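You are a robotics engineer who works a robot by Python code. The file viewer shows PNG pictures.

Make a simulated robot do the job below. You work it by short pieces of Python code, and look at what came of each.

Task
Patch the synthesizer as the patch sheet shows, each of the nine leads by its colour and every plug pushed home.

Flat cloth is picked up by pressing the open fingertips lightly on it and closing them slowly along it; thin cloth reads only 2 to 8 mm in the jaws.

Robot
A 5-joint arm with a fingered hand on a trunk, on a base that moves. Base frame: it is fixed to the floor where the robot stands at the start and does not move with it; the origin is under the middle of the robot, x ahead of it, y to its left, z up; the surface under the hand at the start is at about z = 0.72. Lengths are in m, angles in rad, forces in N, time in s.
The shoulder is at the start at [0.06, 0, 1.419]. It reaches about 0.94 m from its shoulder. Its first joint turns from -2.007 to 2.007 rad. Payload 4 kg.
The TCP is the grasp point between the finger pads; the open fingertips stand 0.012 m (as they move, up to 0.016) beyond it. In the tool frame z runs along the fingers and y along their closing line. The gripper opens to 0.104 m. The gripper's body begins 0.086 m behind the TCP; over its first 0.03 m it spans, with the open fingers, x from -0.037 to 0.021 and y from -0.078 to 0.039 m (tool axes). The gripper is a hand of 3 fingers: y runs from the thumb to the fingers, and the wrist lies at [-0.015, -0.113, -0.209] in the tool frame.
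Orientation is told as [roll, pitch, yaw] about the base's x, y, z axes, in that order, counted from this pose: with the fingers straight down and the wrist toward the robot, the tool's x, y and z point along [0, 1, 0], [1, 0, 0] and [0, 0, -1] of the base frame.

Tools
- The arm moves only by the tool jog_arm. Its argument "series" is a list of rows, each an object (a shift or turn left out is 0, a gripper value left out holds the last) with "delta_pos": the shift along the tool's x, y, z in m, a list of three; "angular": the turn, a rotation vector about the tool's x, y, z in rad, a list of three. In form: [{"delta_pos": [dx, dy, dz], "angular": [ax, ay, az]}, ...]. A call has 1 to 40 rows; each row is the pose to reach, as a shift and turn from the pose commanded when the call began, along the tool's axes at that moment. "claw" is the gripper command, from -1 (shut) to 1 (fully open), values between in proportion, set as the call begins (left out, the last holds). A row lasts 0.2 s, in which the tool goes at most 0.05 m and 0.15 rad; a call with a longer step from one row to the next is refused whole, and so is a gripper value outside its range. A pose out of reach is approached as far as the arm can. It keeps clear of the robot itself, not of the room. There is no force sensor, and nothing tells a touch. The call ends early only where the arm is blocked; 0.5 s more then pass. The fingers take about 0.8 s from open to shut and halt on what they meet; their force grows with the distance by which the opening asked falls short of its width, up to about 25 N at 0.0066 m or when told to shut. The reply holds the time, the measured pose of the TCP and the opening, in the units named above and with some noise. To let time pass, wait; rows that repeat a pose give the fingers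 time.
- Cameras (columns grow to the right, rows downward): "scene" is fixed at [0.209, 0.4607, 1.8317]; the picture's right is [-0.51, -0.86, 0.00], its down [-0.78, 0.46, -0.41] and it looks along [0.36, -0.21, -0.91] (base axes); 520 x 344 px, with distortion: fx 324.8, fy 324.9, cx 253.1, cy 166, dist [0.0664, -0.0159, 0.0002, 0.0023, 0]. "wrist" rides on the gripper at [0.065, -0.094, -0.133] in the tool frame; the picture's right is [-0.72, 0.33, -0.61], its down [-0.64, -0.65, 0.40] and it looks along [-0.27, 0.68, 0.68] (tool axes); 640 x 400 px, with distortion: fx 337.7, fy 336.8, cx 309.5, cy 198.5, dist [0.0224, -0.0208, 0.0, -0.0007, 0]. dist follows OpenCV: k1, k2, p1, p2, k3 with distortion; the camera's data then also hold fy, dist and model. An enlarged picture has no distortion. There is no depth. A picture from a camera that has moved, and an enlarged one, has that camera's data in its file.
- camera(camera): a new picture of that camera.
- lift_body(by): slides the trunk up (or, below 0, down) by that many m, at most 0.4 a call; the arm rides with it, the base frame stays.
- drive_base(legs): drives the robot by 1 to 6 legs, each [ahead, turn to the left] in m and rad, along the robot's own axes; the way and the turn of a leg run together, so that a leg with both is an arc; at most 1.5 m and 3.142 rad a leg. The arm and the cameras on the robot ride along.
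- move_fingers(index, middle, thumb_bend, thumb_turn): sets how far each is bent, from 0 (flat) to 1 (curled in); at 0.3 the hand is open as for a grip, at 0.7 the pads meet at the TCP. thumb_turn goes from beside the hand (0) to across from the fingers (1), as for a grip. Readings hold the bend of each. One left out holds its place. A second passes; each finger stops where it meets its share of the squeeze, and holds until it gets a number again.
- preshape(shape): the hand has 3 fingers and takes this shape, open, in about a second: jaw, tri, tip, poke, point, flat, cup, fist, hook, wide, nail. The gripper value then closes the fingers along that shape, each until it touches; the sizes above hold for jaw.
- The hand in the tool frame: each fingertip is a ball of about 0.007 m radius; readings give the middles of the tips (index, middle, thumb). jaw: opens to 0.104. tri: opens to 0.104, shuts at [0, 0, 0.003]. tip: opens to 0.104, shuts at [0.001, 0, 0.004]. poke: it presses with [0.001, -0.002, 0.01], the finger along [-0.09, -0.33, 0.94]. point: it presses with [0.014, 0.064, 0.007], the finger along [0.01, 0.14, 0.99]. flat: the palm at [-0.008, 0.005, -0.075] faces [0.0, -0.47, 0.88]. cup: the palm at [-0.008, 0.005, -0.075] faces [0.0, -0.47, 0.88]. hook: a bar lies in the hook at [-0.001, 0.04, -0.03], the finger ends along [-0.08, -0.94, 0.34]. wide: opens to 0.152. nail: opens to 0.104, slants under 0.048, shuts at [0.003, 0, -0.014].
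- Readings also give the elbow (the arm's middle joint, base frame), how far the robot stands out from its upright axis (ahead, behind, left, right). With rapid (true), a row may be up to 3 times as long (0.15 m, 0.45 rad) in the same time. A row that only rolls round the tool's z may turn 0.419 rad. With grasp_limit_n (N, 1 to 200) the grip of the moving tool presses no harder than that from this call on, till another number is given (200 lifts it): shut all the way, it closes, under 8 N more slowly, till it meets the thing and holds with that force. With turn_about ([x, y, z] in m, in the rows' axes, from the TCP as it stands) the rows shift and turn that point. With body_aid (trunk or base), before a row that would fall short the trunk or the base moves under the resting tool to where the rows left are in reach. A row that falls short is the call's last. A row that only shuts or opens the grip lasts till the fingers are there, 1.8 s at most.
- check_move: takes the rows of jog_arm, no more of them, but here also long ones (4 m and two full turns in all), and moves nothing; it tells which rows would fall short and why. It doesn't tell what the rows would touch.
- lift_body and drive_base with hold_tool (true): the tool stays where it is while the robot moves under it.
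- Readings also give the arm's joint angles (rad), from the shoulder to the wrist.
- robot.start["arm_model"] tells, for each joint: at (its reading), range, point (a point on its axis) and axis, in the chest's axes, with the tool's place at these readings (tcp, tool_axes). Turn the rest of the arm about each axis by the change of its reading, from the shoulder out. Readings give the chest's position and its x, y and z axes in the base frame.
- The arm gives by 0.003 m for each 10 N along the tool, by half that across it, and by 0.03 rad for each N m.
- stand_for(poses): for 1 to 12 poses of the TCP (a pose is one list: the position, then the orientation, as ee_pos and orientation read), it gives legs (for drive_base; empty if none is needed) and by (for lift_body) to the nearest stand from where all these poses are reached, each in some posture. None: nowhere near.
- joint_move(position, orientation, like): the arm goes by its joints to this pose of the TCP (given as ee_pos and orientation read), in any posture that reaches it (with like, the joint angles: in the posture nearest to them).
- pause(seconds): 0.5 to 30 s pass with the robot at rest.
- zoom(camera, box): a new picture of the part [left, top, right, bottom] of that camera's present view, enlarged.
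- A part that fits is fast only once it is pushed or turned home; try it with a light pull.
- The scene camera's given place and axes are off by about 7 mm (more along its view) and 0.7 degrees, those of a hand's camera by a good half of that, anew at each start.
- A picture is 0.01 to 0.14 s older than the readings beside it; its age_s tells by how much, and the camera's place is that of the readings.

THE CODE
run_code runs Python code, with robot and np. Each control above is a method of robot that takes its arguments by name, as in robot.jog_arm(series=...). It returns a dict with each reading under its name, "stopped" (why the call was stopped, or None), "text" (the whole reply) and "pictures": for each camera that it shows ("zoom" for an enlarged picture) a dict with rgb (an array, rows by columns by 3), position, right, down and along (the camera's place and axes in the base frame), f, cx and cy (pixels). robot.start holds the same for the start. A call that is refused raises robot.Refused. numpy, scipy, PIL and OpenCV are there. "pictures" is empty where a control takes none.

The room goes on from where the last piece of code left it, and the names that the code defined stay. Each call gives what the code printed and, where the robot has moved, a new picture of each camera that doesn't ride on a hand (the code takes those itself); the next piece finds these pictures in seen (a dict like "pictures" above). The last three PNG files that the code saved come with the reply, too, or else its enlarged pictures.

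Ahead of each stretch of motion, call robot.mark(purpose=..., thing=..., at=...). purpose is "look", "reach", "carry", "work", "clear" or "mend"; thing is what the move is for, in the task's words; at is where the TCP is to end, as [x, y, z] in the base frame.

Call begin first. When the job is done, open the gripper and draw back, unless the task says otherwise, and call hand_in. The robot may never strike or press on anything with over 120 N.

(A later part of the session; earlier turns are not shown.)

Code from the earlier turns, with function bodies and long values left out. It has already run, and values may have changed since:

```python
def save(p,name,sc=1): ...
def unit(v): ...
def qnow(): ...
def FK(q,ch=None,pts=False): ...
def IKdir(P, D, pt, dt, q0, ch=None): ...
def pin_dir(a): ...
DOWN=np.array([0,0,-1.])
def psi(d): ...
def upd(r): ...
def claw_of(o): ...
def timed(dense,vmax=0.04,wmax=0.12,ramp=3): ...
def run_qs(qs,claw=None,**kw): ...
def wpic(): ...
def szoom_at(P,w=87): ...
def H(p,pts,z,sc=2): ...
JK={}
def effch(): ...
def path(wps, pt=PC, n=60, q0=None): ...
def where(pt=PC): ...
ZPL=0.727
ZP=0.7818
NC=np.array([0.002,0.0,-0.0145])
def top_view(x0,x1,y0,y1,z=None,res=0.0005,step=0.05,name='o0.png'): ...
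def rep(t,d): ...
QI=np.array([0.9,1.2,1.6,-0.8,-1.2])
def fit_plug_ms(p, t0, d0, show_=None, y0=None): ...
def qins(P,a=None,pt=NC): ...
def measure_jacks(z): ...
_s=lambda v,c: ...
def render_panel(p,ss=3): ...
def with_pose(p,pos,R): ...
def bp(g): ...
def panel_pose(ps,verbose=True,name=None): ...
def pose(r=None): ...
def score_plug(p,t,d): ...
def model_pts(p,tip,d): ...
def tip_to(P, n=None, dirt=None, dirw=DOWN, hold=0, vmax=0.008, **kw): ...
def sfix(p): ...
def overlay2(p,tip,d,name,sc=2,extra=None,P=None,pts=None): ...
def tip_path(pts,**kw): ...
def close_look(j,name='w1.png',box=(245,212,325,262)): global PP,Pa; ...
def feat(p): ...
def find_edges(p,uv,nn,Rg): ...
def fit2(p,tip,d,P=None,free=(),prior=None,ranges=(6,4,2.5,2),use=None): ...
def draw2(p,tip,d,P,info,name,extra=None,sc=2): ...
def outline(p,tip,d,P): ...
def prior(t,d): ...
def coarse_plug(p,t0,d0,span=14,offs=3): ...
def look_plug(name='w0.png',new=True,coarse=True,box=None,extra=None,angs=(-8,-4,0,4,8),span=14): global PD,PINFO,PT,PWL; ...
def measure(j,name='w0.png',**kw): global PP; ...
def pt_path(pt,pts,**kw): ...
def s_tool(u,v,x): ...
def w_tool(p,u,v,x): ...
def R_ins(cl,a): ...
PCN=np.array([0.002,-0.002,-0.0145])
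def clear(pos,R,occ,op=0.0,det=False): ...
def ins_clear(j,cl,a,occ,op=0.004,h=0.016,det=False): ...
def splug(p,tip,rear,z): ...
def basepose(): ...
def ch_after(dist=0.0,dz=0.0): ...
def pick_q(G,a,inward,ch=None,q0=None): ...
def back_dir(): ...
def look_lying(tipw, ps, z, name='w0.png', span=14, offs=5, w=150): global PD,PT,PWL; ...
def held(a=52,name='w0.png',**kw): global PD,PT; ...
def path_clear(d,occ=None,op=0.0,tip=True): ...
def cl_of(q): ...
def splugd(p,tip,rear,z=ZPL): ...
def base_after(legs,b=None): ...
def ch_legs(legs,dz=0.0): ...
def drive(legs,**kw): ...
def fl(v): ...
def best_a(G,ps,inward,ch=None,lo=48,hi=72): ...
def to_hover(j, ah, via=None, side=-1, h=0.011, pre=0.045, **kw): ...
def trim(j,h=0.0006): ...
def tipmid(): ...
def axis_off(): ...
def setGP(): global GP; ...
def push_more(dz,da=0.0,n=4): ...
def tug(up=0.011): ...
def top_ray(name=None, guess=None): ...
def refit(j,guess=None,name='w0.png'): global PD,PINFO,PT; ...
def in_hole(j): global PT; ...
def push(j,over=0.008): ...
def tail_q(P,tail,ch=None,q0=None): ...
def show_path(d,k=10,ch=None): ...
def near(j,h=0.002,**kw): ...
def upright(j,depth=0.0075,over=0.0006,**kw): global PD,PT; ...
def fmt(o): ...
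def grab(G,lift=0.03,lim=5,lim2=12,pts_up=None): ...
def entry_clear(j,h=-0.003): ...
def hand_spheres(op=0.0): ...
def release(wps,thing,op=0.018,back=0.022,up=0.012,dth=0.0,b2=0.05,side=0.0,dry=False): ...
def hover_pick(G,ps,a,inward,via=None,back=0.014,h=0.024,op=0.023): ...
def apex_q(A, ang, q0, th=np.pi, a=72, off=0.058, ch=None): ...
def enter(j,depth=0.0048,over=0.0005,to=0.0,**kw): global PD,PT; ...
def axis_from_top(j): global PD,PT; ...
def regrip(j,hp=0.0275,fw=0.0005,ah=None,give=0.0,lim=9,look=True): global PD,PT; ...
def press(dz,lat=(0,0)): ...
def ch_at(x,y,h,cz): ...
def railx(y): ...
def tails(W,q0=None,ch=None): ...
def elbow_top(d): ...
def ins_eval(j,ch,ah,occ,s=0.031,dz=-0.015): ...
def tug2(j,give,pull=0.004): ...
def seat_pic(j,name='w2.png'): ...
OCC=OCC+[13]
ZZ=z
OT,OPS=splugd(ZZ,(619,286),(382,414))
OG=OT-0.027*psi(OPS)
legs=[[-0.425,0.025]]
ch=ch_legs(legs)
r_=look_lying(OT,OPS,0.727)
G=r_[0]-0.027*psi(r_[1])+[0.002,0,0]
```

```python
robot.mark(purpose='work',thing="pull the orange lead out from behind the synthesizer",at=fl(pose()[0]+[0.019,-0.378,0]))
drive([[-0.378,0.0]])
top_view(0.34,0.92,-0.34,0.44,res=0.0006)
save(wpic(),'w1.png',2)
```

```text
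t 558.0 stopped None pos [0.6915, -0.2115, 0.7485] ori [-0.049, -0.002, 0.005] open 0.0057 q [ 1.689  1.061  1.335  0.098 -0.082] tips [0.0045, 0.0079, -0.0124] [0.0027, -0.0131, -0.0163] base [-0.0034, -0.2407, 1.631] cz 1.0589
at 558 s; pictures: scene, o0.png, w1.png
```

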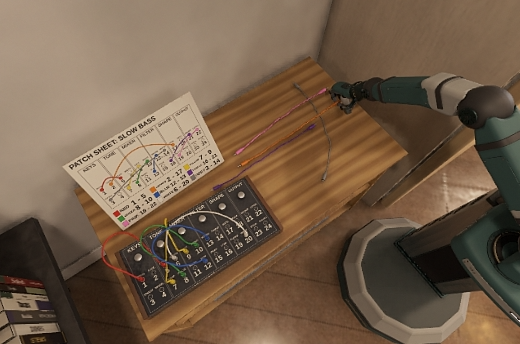

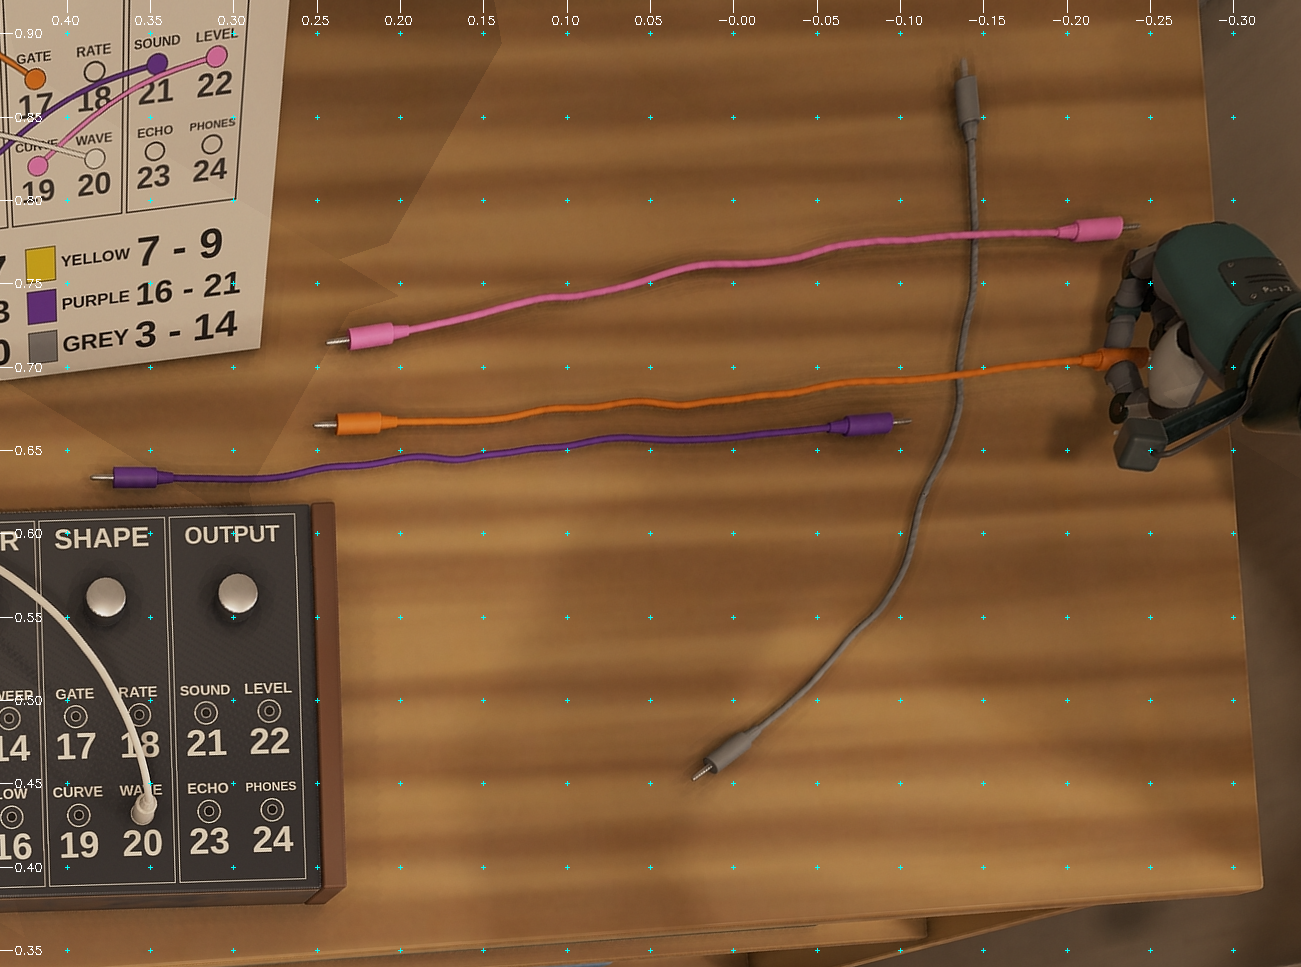

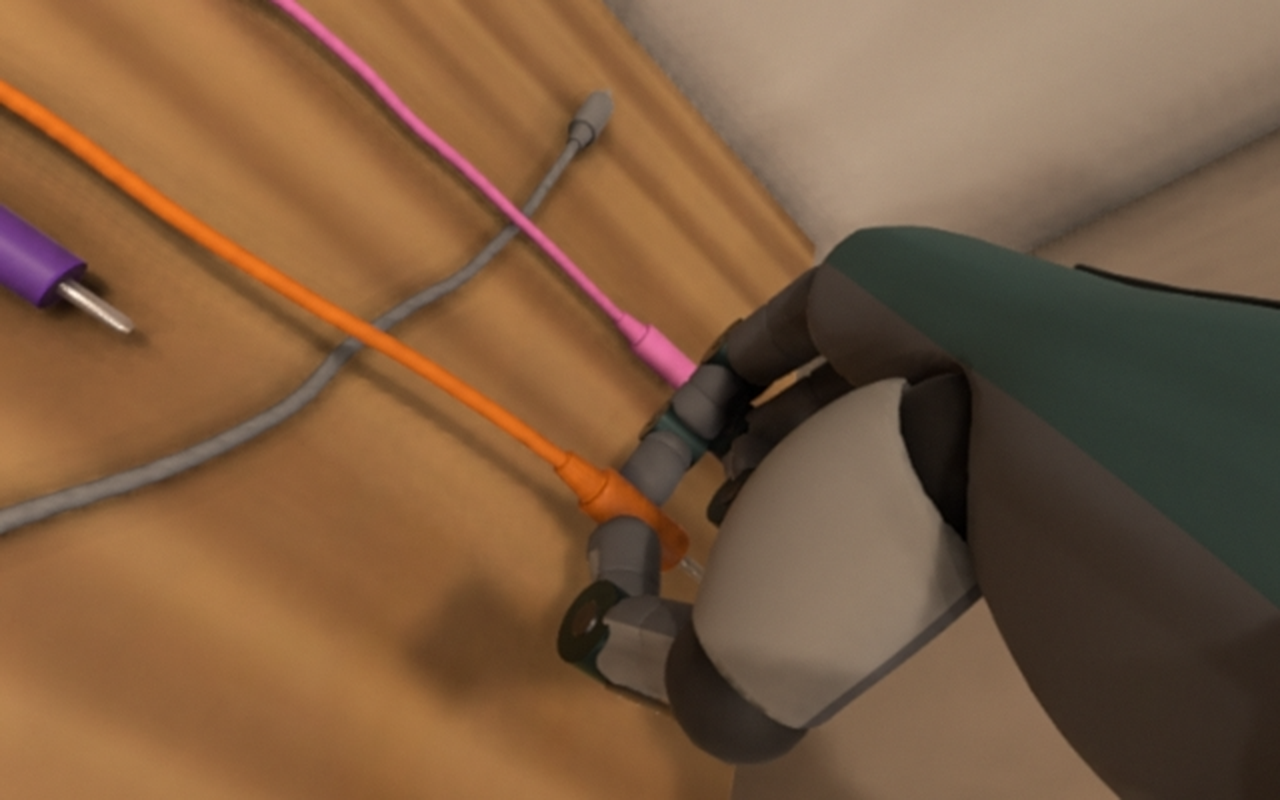

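```python
p0=where(NC); robot.mark(purpose='carry',thing="orange lead's right plug down on the desk",at=fl(p0+[0,-0.008,-0.047]))
G=np.r_[p0[0],p0[1]-0.008,0.7295]
pt_path(NC,[p0+(G-p0)*s for s in (0.2,0.55,0.85,1.0)])
z=szoom_at([0.666,0.22,ZPL],w=50); save(z,'s0.png',2); ZZ=z
```

```text
t 559.3 stopped None pos [0.693, -0.2199, 0.7145] ori [-0.051, 0.002, -0.004] open 0.0057 q [ 1.702  1.14   1.288  0.068 -0.086] tips [0.0045, 0.0079, -0.0124] [0.0027, -0.0131, -0.0163] base [-0.0034, -0.2404, 1.63] cz 1.0589
at 559 s; pictures: scene, s0.png
```

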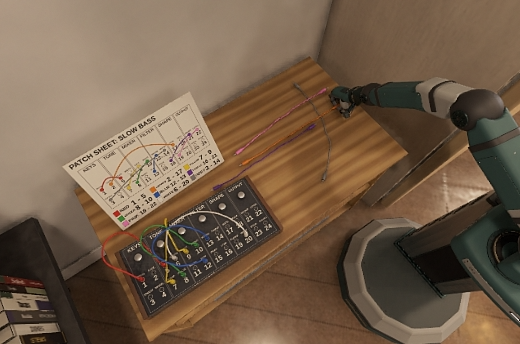

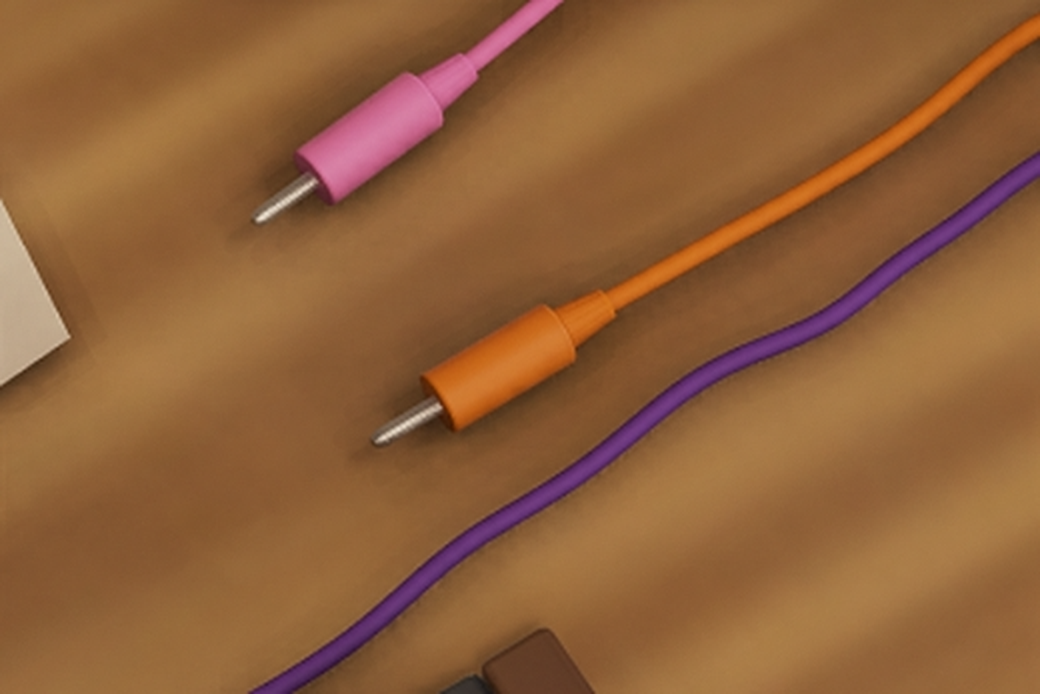

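```python
OT,OPS=splugd(ZZ,(372,444),(611,301)); OG=OT-0.0315*psi(OPS); OG[2]=0.727; print(OG, np.round(H(ZZ,[(590,465)],0.723),4))
for a in (62,64,66,68):
    q,e,p_=pick_q(OG,a,False); print(a,np.round(q,2),'e %.3f psi %.1f'%(e,p_))
robot.mark(purpose='reach',thing="orange lead's left plug",at=fl(OG))
upd(robot.jog_arm(series=[{'delta_pos':[0,0,0]}],claw=claw_of(0.019),grasp_limit_n=8))
p0=where(NC); q0=qnow()
hover_pick(OG,OPS,66,False,via=[(p0+[0,0.003,0.035],q0[1:4].sum(),q0[4]),(np.array([0.68,-0.05,0.82]),2.5,0.25)],op=0.019)
r_=look_lying(OT,OPS,0.727)
```

```text
tip [0.6651 0.2482 0.727 ] psi 92.6 len 0.0510
[0.66653207 0.21673445 0.727     ] [[0.6431 0.2161 0.723 ]]
62 [1.13 1.34 0.97 0.04 0.72] e 0.000 psi 86.6
64 [1.13 1.34 0.95 0.08 0.68] e 0.000 psi 88.4
66 [1.13 1.35 0.93 0.11 0.64] e 0.000 psi 90.2
68 [1.13 1.35 0.91 0.15 0.59] e 0.000 psi 92.2
least clearance (np.float64(0.0496), 'panel', 59) lowest tip -0.0625
hand psi 89.3
t 563.8 stopped None pos [0.6679, 0.2066, 0.7375] ori [0.419, 0.002, -0.016] open 0.0201 q [1.147 1.267 1.019 0.103 0.642] tips [0.0025, 0.0171, -0.0139] [0.0033, -0.0164, -0.0148] base [-0.0034, -0.2405, 1.63] cz 1.0589
tip [ 0.0326 -0.0015  0.0266] a 64.4 yaw -2.7 tau -6.2 rb 6.00 [47, 20, 19, 0, 5, 4, 0, 0] alts [(73, -5.5, -0.0), (73, -6.1, -0.1), (73, -5.6, -0.0), (73, -5.6, 0.0), (72, -5.7, 0.1)]
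free fit: centre [0.6679 0.2202 0.7272] psi 91.8 pitch -1.5 | on plane [0.668  0.2202 0.727 ] psi 92.7
at 564 s; pictures: scene, w0.png
```

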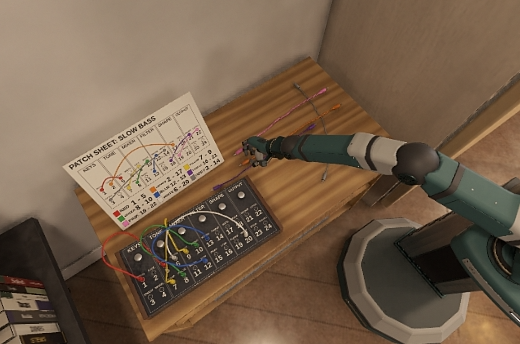

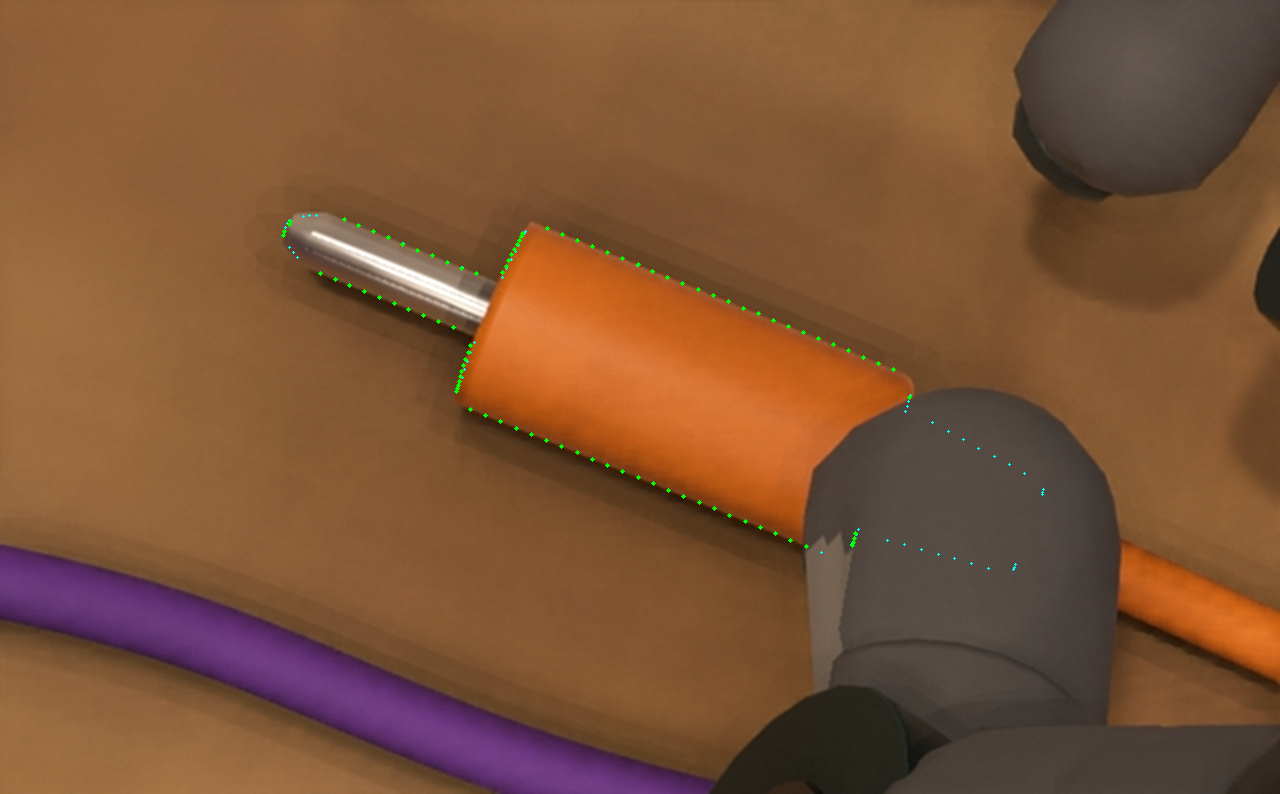

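```python
G=r_[0]-0.0315*psi(r_[1])+[0.0026,0,0]; G[2]=0.7268; print(G)
grab(G,lift=0.025)
held(a=66); print(axis_off())
z=szoom_at([0.69,-0.2,ZPL],w=70); save(z,'s0.png',2); ZZ=z
```

```text
[0.67083325 0.21574716 0.7268    ]
t 564.8 stopped None pos [0.6705, 0.2208, 0.7145] ori [0.421, 0.001, -0.004] open 0.0202 q [1.134 1.354 0.908 0.127 0.641] tips [0.0025, 0.0171, -0.0139] [0.0033, -0.0164, -0.0148] base [-0.0034, -0.2405, 1.63] cz 1.0589
down at [0.6705 0.2167 0.7286]
t 566.3 stopped None pos [0.6704, 0.2207, 0.7141] ori [0.421, 0.001, -0.004] open 0.0068 q [1.134 1.354 0.909 0.126 0.642] tips [0.0043, 0.0094, -0.0143] [0.0026, -0.0126, -0.0151] base [-0.0034, -0.2405, 1.63] cz 1.0589
t 567.6 stopped None pos [0.67, 0.2206, 0.7377] ori [0.421, 0.001, -0.004] open 0.0054 q [1.134 1.293 0.958 0.138 0.641] tips [0.0032, 0.0089, -0.014] [0.0032, -0.0118, -0.0155] base [-0.0034, -0.2405, 1.63] cz 1.0589
tip [ 0.0298 -0.0026 -0.0001] a 65.1 yaw -1.9 tau -1.8 rb 5.94 [24, 10, 18, 0, 8, 8, 14, 4] alts [(51, -1.7, -0.2), (51, -1.7, -0.2), (50, 0.0, -1.8), (50, -1.6, -0.3), (50, -0.2, -1.8)]
pinch to tip 31.3 mm, axis off the pinch [-0.6  0.4  1.2]
(np.float64(0.030302422243402714), array([-0.00088216, -0.00015565,  0.00188955]))
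at 568 s; pictures: scene, w0.png, s0.png
```

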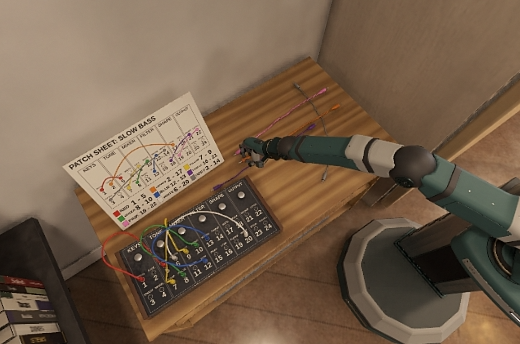

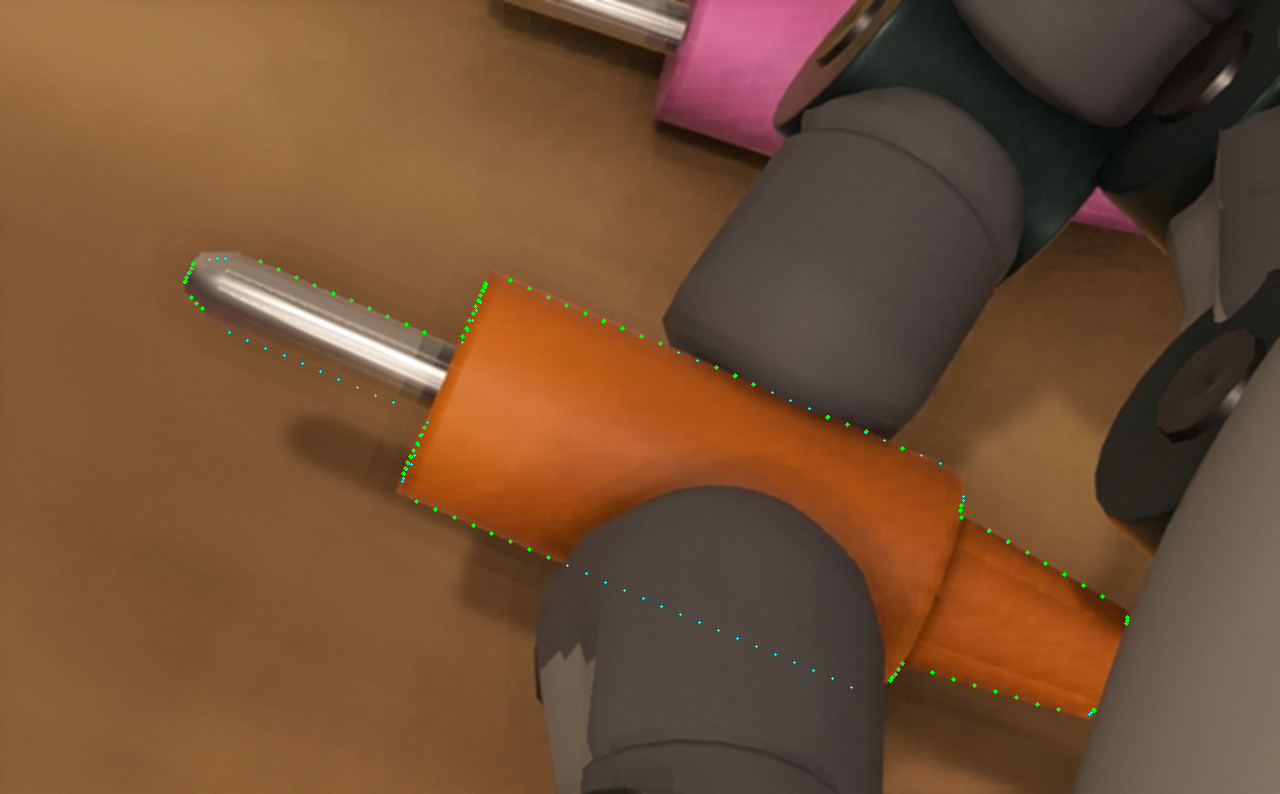

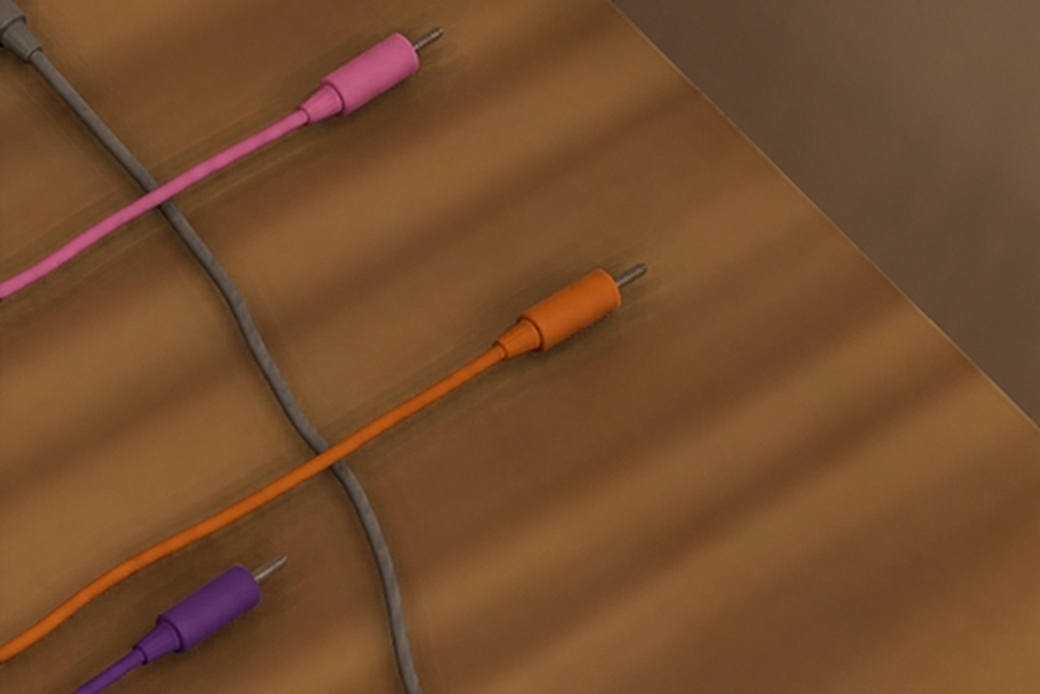

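```python
for y in (-0.24,-0.12,0.0,0.1,0.2,0.3,0.42):
    ch=ch_at(-0.003-(y+0.24)*0.043,y,1.615,1.06); print('base',y)
    for ah in (48,55): print('  ',ins_eval(17,ch,ah,OCC))
```

```text
base -0.24
   ah 48 q [ 0.71  1.08  1.35 -0.3  -1.07] e 0.000 cl 96.2 {20: 10.0, 'panel': 7.3} open {20: 10.1, 'panel': 7.3}
   ah 55 q [ 0.71  1.1   1.39 -0.44 -1.17] e 0.000 cl 99.2 {20: 4.1, 'panel': 7.3} open {20: 4.3, 'panel': 7.3}
base -0.12
   ah 48 q [ 0.83  0.92  1.73 -0.52 -1.07] e 0.000 cl 89.4 {20: 7.2, 'panel': 7.3} open {20: 7.2, 'panel': 7.3}
   ah 55 q [ 0.83  0.94  1.76 -0.66 -1.17] e 0.000 cl 92.4 {20: 1.6, 'panel': 7.3} open {20: 1.7, 'panel': 7.3}
base 0.0
   ah 48 q [ 0.98  0.82  2.   -0.68 -1.07] e 0.000 cl 80.8 {20: 3.9, 13: 19.6, 'panel': 7.3} open {20: 3.6, 13: 16.5, 'panel': 7.3}
   ah 55 q [ 0.98  0.85  2.03 -0.83 -1.17] e 0.000 cl 83.8 {20: -1.0, 'panel': 7.3} open {20: -1.2, 13: 18.3, 'panel': 7.3}
base 0.1
   ah 48 q [ 1.13  0.76  2.16 -0.79 -1.07] e 0.000 cl 72.0 {20: 0.8, 13: 16.6, 'panel': 7.3} open {20: 0.1, 13: 13.6, 'panel': 7.3}
   ah 55 q [ 1.13  0.81  2.18 -0.94 -1.17] e 0.000 cl 75.1 {20: -2.8, 13: 17.3, 'panel': 7.3} open {20: -3.6, 13: 14.1, 'panel': 7.3}
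base 0.2
   ah 48 q [ 1.31  0.74  2.26 -0.86 -1.07] e 0.000 cl 61.9 {20: 2.0, 13: 14.5, 'panel': 7.3} open {20: 0.8, 13: 12.6, 'panel': 7.3}
   ah 55 q [ 1.31  0.78  2.28 -1.02 -1.17] e 0.000 cl 65.0 {20: -1.5, 13: 14.0, 'panel': 7.3} open {20: -3.0, 13: 11.5, 'panel': 7.3}
base 0.3
   ah 48 q [ 1.51  0.73  2.3  -0.9  -1.07] e 0.000 cl 50.7 {20: 8.7, 13: 10.8, 'panel': 7.3} open {20: 6.9, 13: 9.8, 'panel': 7.3}
   ah 55 q [ 1.5   0.78  2.32 -1.05 -1.17] e 0.000 cl 53.8 {20: 6.8, 13: 9.3, 'panel': 7.3} open {20: 5.3, 13: 8.1, 'panel': 7.3}
base 0.42
   ah 48 q [ 1.74  0.73  2.27 -0.87 -1.07] e 0.000 cl 37.2 {20: 16.7, 13: 10.7, 'panel': 7.3} open {20: 14.5, 13: 10.5, 'panel': 7.3}
   ah 55 q [ 1.74  0.78  2.29 -1.03 -1.17] e 0.000 cl 40.3 {20: 15.4, 13: 4.1, 'panel': 7.3} open {20: 13.2, 13: 3.8, 'panel': 7.3}
at 568 s; pictures: none, as the robot has not moved
```

```python
def occl(j,ch,ah,a,k,h=0.002):
    pd=pin_dir(a); pt=PCN+0.031*pd; q,e=IKdir(JK[j]+[0,0,h],DOWN,pt,pin_dir(ah),QI,ch); p,R=FK(q,ch); cam=p+R@[0.065,-0.094,-0.133]; out=[]
    for s in (0,0.014,0.027,0.039):
        X=p+R@(pt-s*pd); u=unit((X-cam)[:2]); w=JK[k][:2]-cam[:2]; t=(w@u)/np.linalg.norm((X-cam)[:2])
        out.append((round(float(u[0]*w[1]-u[1]*w[0])*1e3,1),round(float(cam[2]+t*(X[2]-cam[2])-ZP)*1e3)))
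    return out
for ah in (46,50):
    for a in (65,72): print(ah,a,occl(17,effch(),ah,a,20),'seated',occl(17,effch(),ah,ah,20,-0.014))
```

```text
46 65 [(9.2, 31), (10.8, 39), (12.1, 47), (13.3, 53)] seated [(7.3, 14), (7.3, 23), (7.3, 30), (7.3, 37)]
46 72 [(10.0, 31), (12.0, 39), (13.8, 46), (15.3, 52)] seated [(7.3, 14), (7.3, 23), (7.3, 30), (7.3, 37)]
50 65 [(10.5, 27), (11.7, 35), (12.8, 42), (13.7, 49)] seated [(9.0, 10), (9.0, 18), (9.0, 26), (9.0, 33)]
50 72 [(11.2, 27), (12.9, 35), (14.5, 42), (15.8, 48)] seated [(9.0, 10), (9.0, 18), (9.0, 26), (9.0, 33)]
at 568 s; pictures: none, as the robot has not moved
```

```python
p0=where(NC)
WB=tails([((0.671,0.195,0.81),(0.02,-0.94,-0.3)),((0.673,0.125,0.925),(0.02,-0.62,-0.76)),((0.678,0.0,1.06),(0,-0.3,-0.95)),((0.675,-0.11,1.17),(0,-0.05,-1)),((0.645,-0.11,1.225),(-0.05,0,-1)),((0.54,-0.04,1.23),(-0.1,-0.03,-1)),((0.437,0.045,1.215),(-0.15,-0.08,-1))])
d=path(WB,pt=NC,n=120)
robot.mark(purpose='carry',thing="orange lead's first plug to jack 17",at=fl(JK[17]+[0,0,0.03]))
run_qs(timed(d,vmax=0.032,ramp=6))
z=szoom_at([0.43,0.04,0.77],w=90); save(z,'s1.png',2); ZZ=z
look_plug(); print(axis_off())
```

```text
[0.671 0.195 0.81 ] [ 1.16  1.19  1.36 -0.71  0.74] th 1.84 e 0.0000
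[0.673 0.125 0.925] [ 1.25  1.09  1.55 -1.2   1.19] th 1.44 e 0.0000
[0.678 0.    1.06 ] [ 1.41  0.82  1.77 -1.28  1.56] th 1.30 e 0.0000
[ 0.675 -0.11   1.17 ] [ 1.56  0.58  1.85 -1.18  1.82] th 1.25 e 0.0000
[ 0.645 -0.11   1.225] [ 1.55  0.38  1.95 -1.04  1.87] th 1.30 e 0.0000
[ 0.54 -0.04  1.23] [ 1.41  0.12  2.27 -1.04  1.86] th 1.35 e 0.0000
[0.437 0.045 1.215] [ 1.2  -0.06  2.49 -1.01  1.86] th 1.42 e 0.0000
t 575.5 stopped None pos [0.4449, 0.0569, 1.217] ori [1.864, 0.13, -0.453] open 0.0052 q [ 1.199 -0.059  2.489 -1.012  1.854] tips [0.004, 0.0083, -0.0138] [0.0023, -0.0125, -0.015] base [-0.0034, -0.2405, 1.63] cz 1.0589
tip [ 0.0309 -0.0017 -0.0014] a 68.5 yaw 0.2 tau -0.4 rb 5.93 [26, 20, 20, 0, 7, 5, 14, 6] alts [(66, 0.2, 0.0), (65, -0.7, 0.3), (65, -0.6, 0.3), (65, -0.6, 0.3), (65, -0.9, 0.3)]
(np.float64(0.030578856305281232), array([-0.00070372,  0.00026783,  0.00178686]))
at 577 s; pictures: scene, s1.png, w0.png
```

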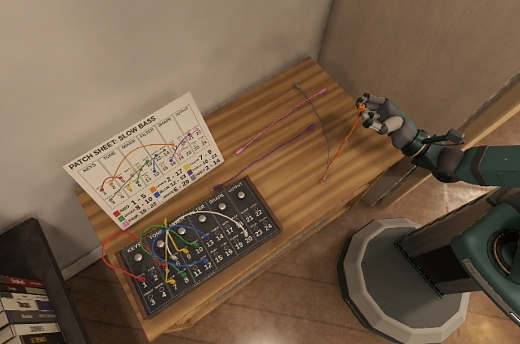

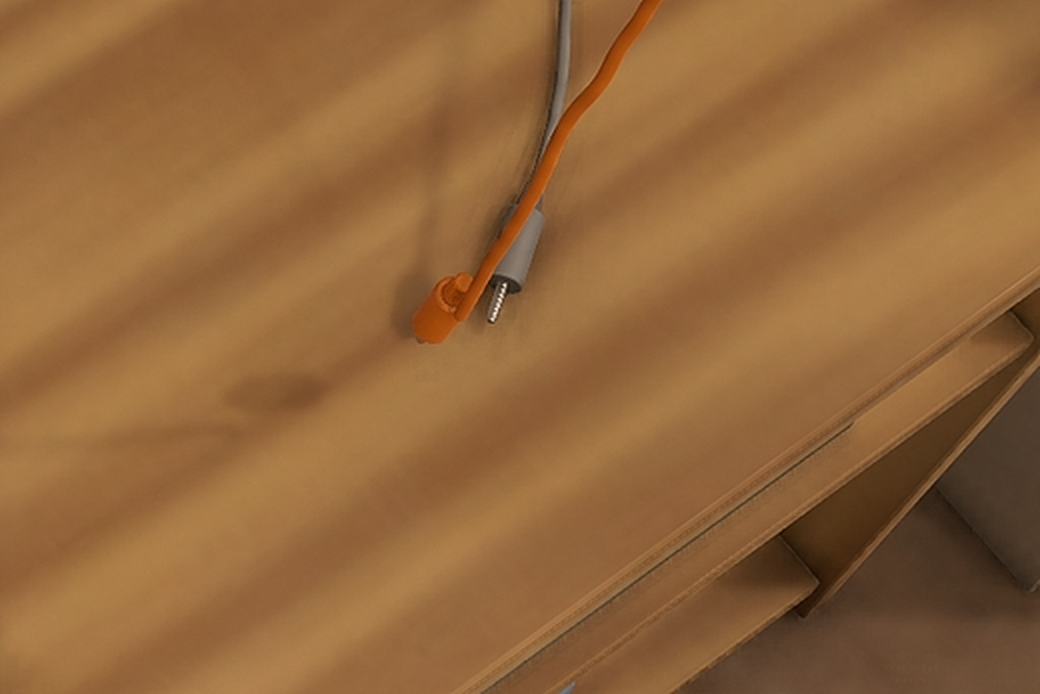

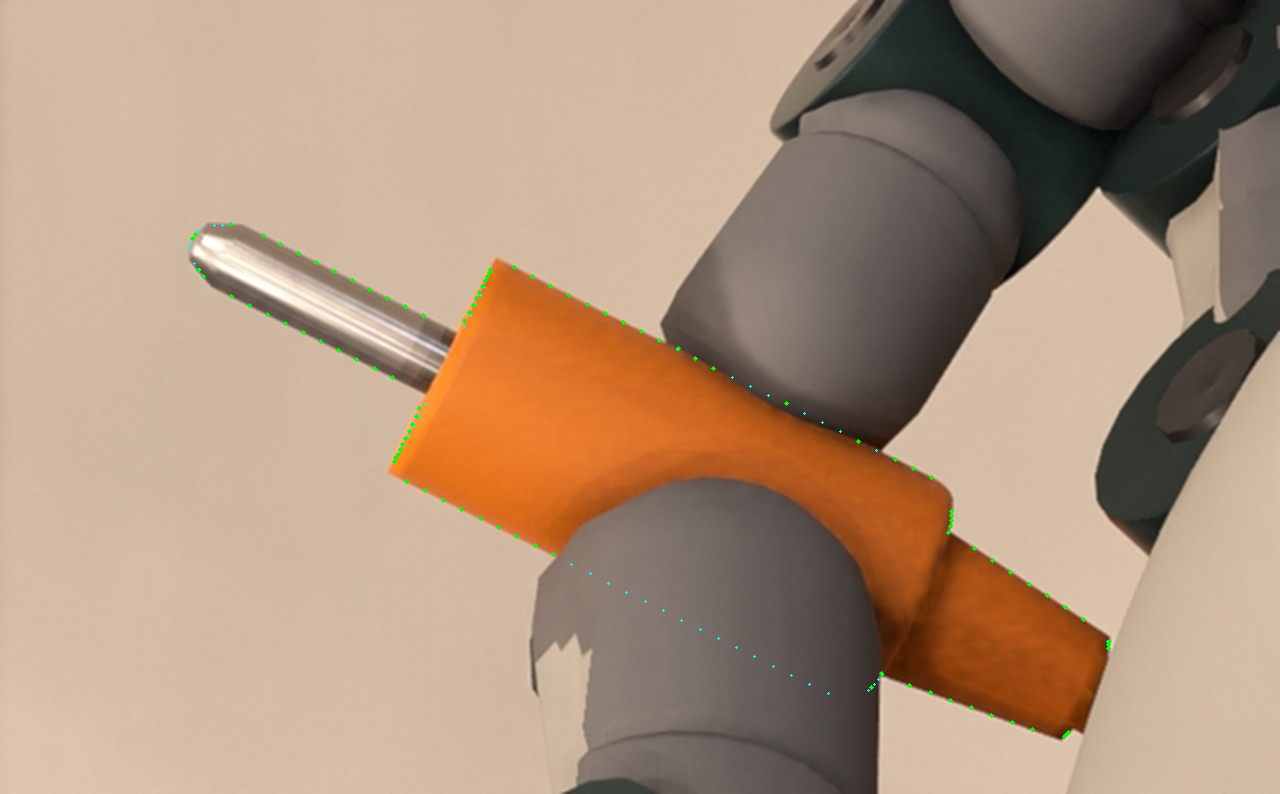

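```python
z=szoom_at([0.44,0.05,0.77],w=45); save(z,'s1.png',2); ZZ=z
for zz in (0.76,0.775,0.79): print(zz,np.round(H(z,[(520,344)],zz),3))
print(where(NC))
```

```text
0.76 [[0.442 0.046 0.76 ]]
0.775 [[0.439 0.052 0.775]]
0.79 [[0.436 0.058 0.79 ]]
[0.4383064  0.0440283  1.21474305]
at 581 s; pictures: s1.png
```

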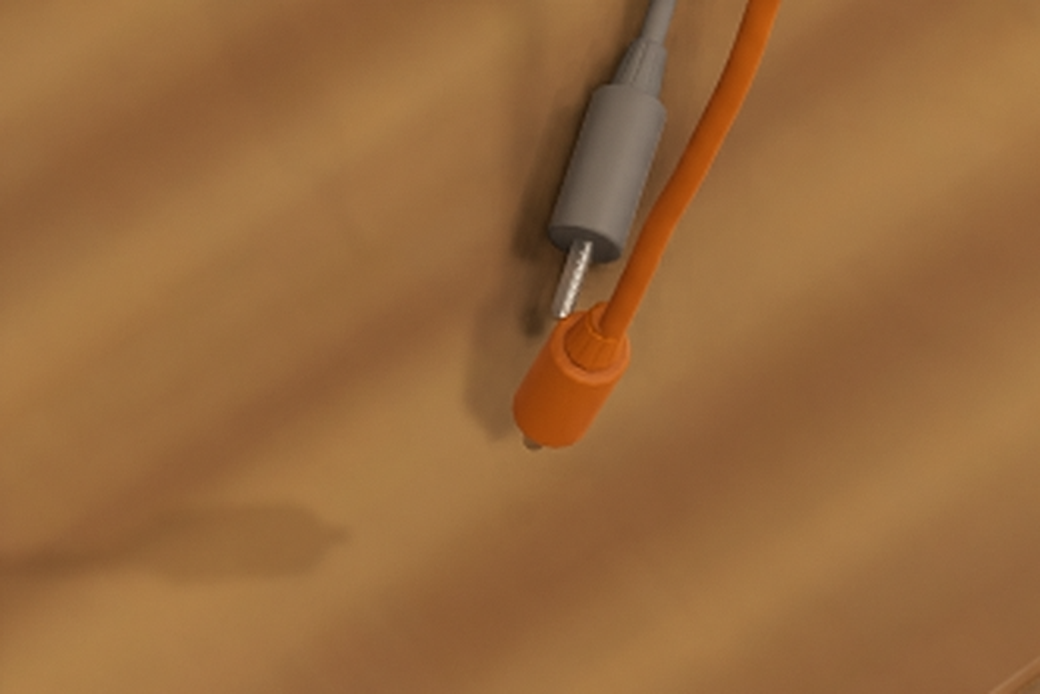

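```python
WL=tails([((0.427,0.048,1.185),(-0.14,-0.08,-1)),((0.427,0.085,1.157),(-0.12,-0.15,-1)),((0.437,0.165,1.115),(-0.1,-0.3,-0.95)),((0.45,0.25,1.06),(-0.02,-0.55,-0.83))])
via=WL+[(np.array([0.465,0.315,0.995]),1.75,0.6),(np.array([0.472,0.355,0.945]),1.98,-0.35),(np.array([0.476,0.38,0.90]),2.18,-0.95)]
d=path(via,pt=NC,n=100); show_path(d,12); path_clear(d)
run_qs(timed(d,vmax=0.03,ramp=4))
z=szoom_at([0.45,0.22,0.78],w=150); save(z,'s1.png',2)
save(wpic(),'w1.png',2); look_plug(span=24); print(axis_off())
```

```text
[0.427 0.048 1.185] [ 1.18 -0.01  2.54 -1.1   1.79] th 1.43 e 0.0000
[0.427 0.085 1.157] [ 1.12  0.1   2.5  -1.16  1.73] th 1.45 e 0.0000
[0.437 0.165 1.115] [ 1.01  0.27  2.35 -1.09  1.61] th 1.53 e 0.0000
[0.45 0.25 1.06] [ 0.92  0.45  2.13 -0.91  1.36] th 1.67 e 0.0000
[0.438 0.044 1.215] tail [-0.15 -0.02 -0.99] [ 1.2  -0.06  2.49 -1.01  1.85] th 1.42
[0.428 0.098 1.149] tail [-0.11 -0.17 -0.98] [ 1.1   0.14  2.48 -1.16  1.71] th 1.46
[0.439 0.181 1.106] tail [-0.09 -0.34 -0.94] [ 0.99  0.31  2.31 -1.07  1.57] th 1.55
[0.45  0.251 1.059] tail [-0.02 -0.56 -0.83] [ 0.91  0.45  2.13 -0.91  1.36] th 1.67
[0.46  0.292 1.021] tail [ 0.2  -0.78 -0.59] [ 0.88  0.56  1.99 -0.84  0.97] th 1.71
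[0.466 0.32  0.989] tail [ 0.4  -0.89 -0.2 ] [ 0.85  0.63  1.88 -0.75  0.51] th 1.76
[0.469 0.34  0.966] tail [ 0.52 -0.82  0.25] [ 0.82  0.67  1.77 -0.57  0.05] th 1.87
[0.472 0.357 0.941] tail [ 0.55 -0.54  0.64] [ 0.79  0.72  1.64 -0.37 -0.41] th 2.00
[0.475 0.376 0.909] tail [ 0.48 -0.13  0.87] [ 0.76  0.82  1.48 -0.16 -0.84] th 2.14
[0.476 0.38  0.9  ] tail [ 0.45 -0.03  0.89] [ 0.75  0.85  1.44 -0.11 -0.95] th 2.18
least clearance (np.float64(0.0895), 20, 99) lowest tip 0.0891
t 588.8 stopped None pos [0.4857, 0.3833, 0.8932] ori [-0.729, -0.04, 1.589] open 0.0048 q [ 0.745  0.846  1.436 -0.105 -0.946] tips [0.004, 0.0083, -0.0138] [0.0032, -0.0122, -0.0148] base [-0.0034, -0.2405, 1.63] cz 1.0589
tip [ 0.0318 -0.0035 -0.0041] a 73.2 yaw -2.1 tau 4.8 rb 5.88 [26, 16, 15, 10, 1, 6, 13, 6] alts [(62, 4.7, 0.1), (59, -1.4, 4.2), (58, -1.4, 4.2), (58, -1.5, 4.1), (54, 0.8, 2.5)]
(np.float64(0.029980327608923763), array([-0.00049705, -0.00042006,  0.00159423]))
at 589 s; pictures: scene, s1.png, w1.png, w0.png
```

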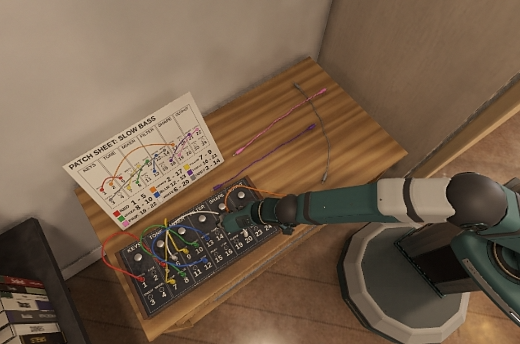

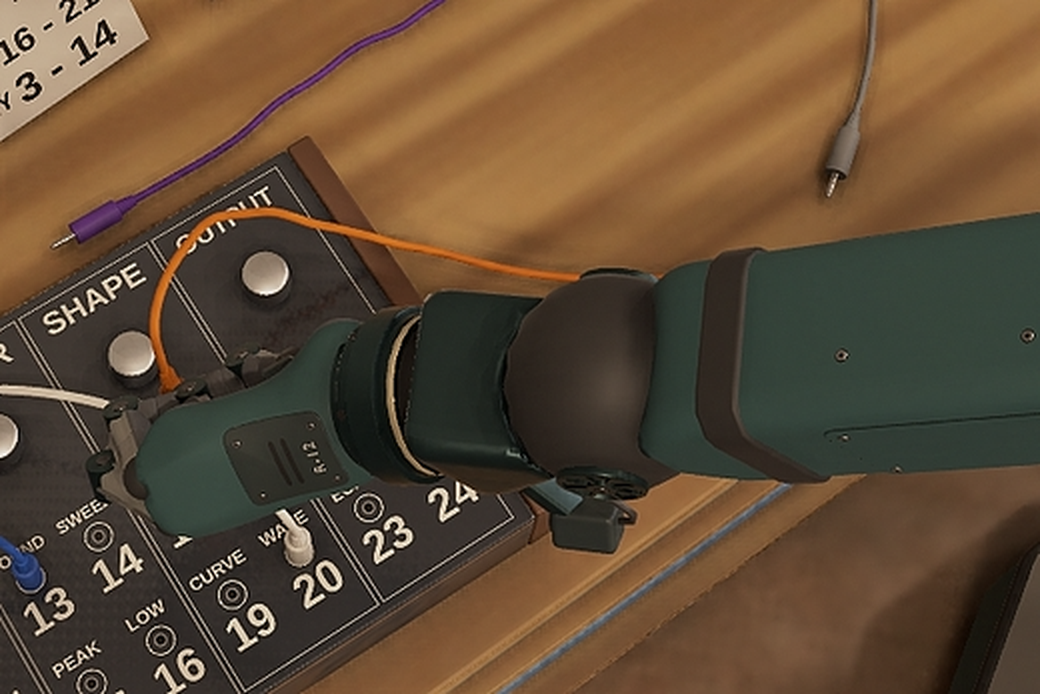

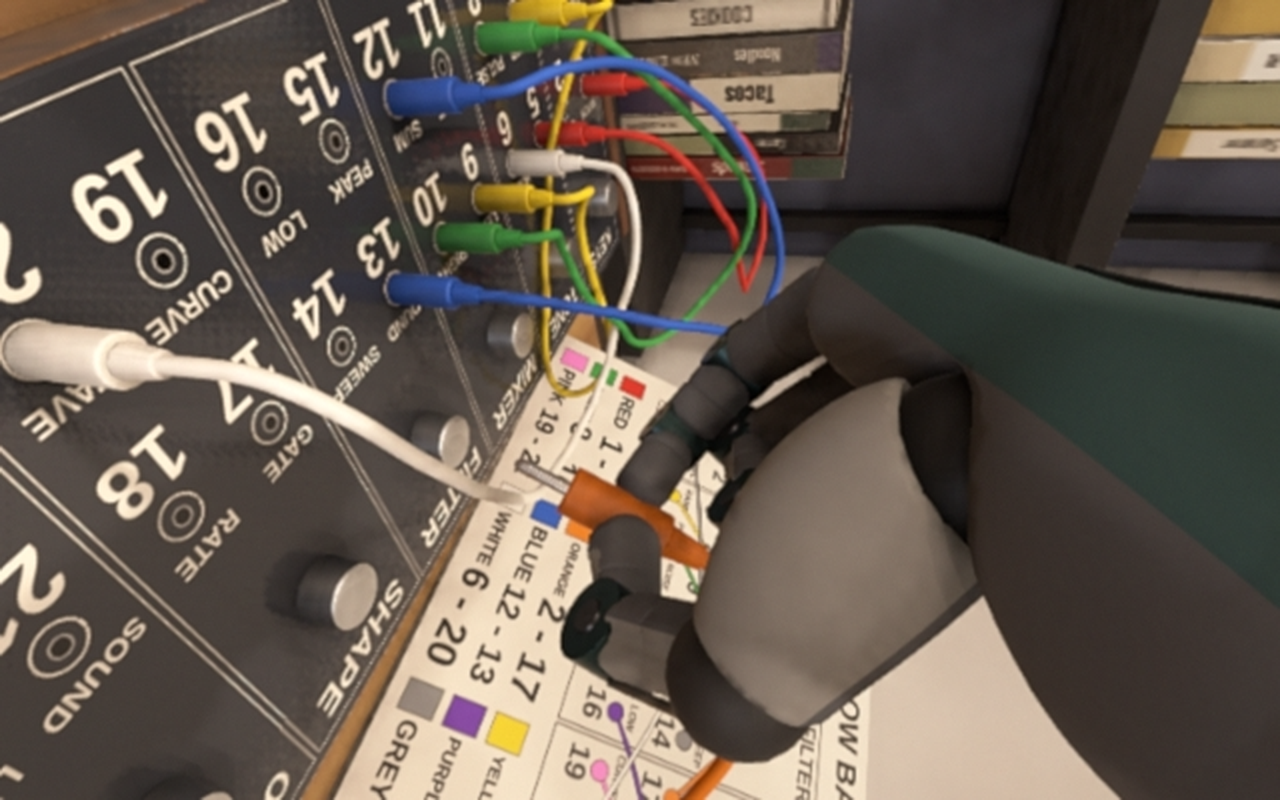

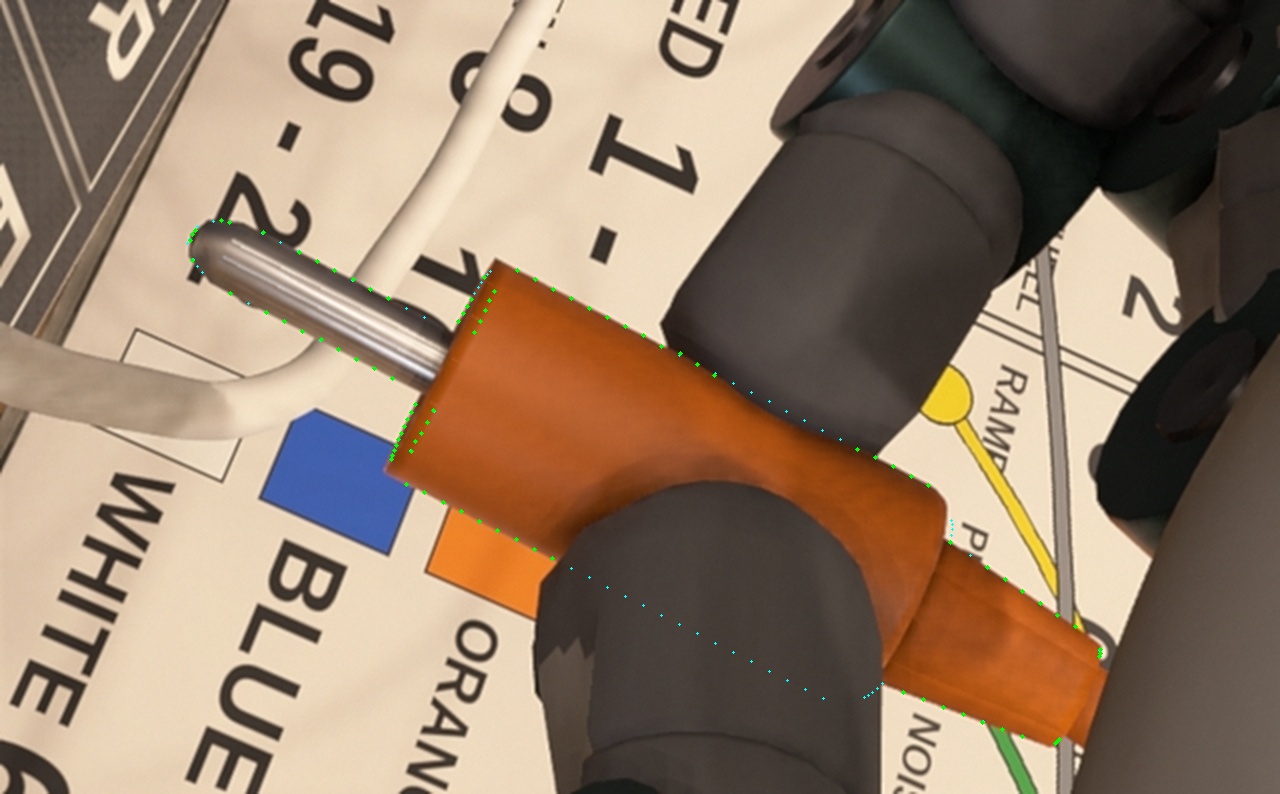

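```python
PD=pin_dir(69); PT=np.array([0.0309,-0.0019,-0.0015])
e=to_hover(17,49,side=1)
print(axis_off()); entry_clear(17)
save(wpic(),'w1.png',2)
z=szoom_at([0.47,0.33,0.80],w=110); save(z,'s1.png',2)
```

```text
least clearance (np.float64(0.0266), 13, 57) lowest tip 0.0110
cl 96.6
t 590.3 stopped None pos [0.4953, 0.4081, 0.8137] ori [-0.854, 0.001, 1.683] open 0.0048 q [ 0.73   1.058  1.323 -0.26  -1.087] tips [0.004, 0.0083, -0.0138] [0.0032, -0.0122, -0.0148] base [-0.0034, -0.2405, 1.63] cz 1.0589
panel: n 521 in 512 med 0.11 dx [ 3.1  1.4  0.8 -1.7  1.  -2.9] sd [0.01 0.01 0.01 0.12 0.17 0.13]
tip [ 0.0318 -0.0041 -0.0043] a 72.6 yaw -2.6 tau 4.6 rb 5.81 [22, 16, 19, 9, 2, 6, 2, 3] alts [(54, 4.5, -0.2), (54, 2.2, 3.4), (52, -1.9, 4.6), (52, -2.0, 4.6), (50, 0.8, 1.6)]
tip - jack [-2.8   3.76 12.53] axis [-0.393 -0.091 -0.915] tilt 23.8
(np.float64(0.02999607803737377), array([-0.00037194, -0.00078586,  0.00106438]))
at entry {'panel': 17.5}
seated {20: 7.9, 'panel': 6.0}
at 590 s; pictures: scene, w0.png, w1.png, s1.png
```

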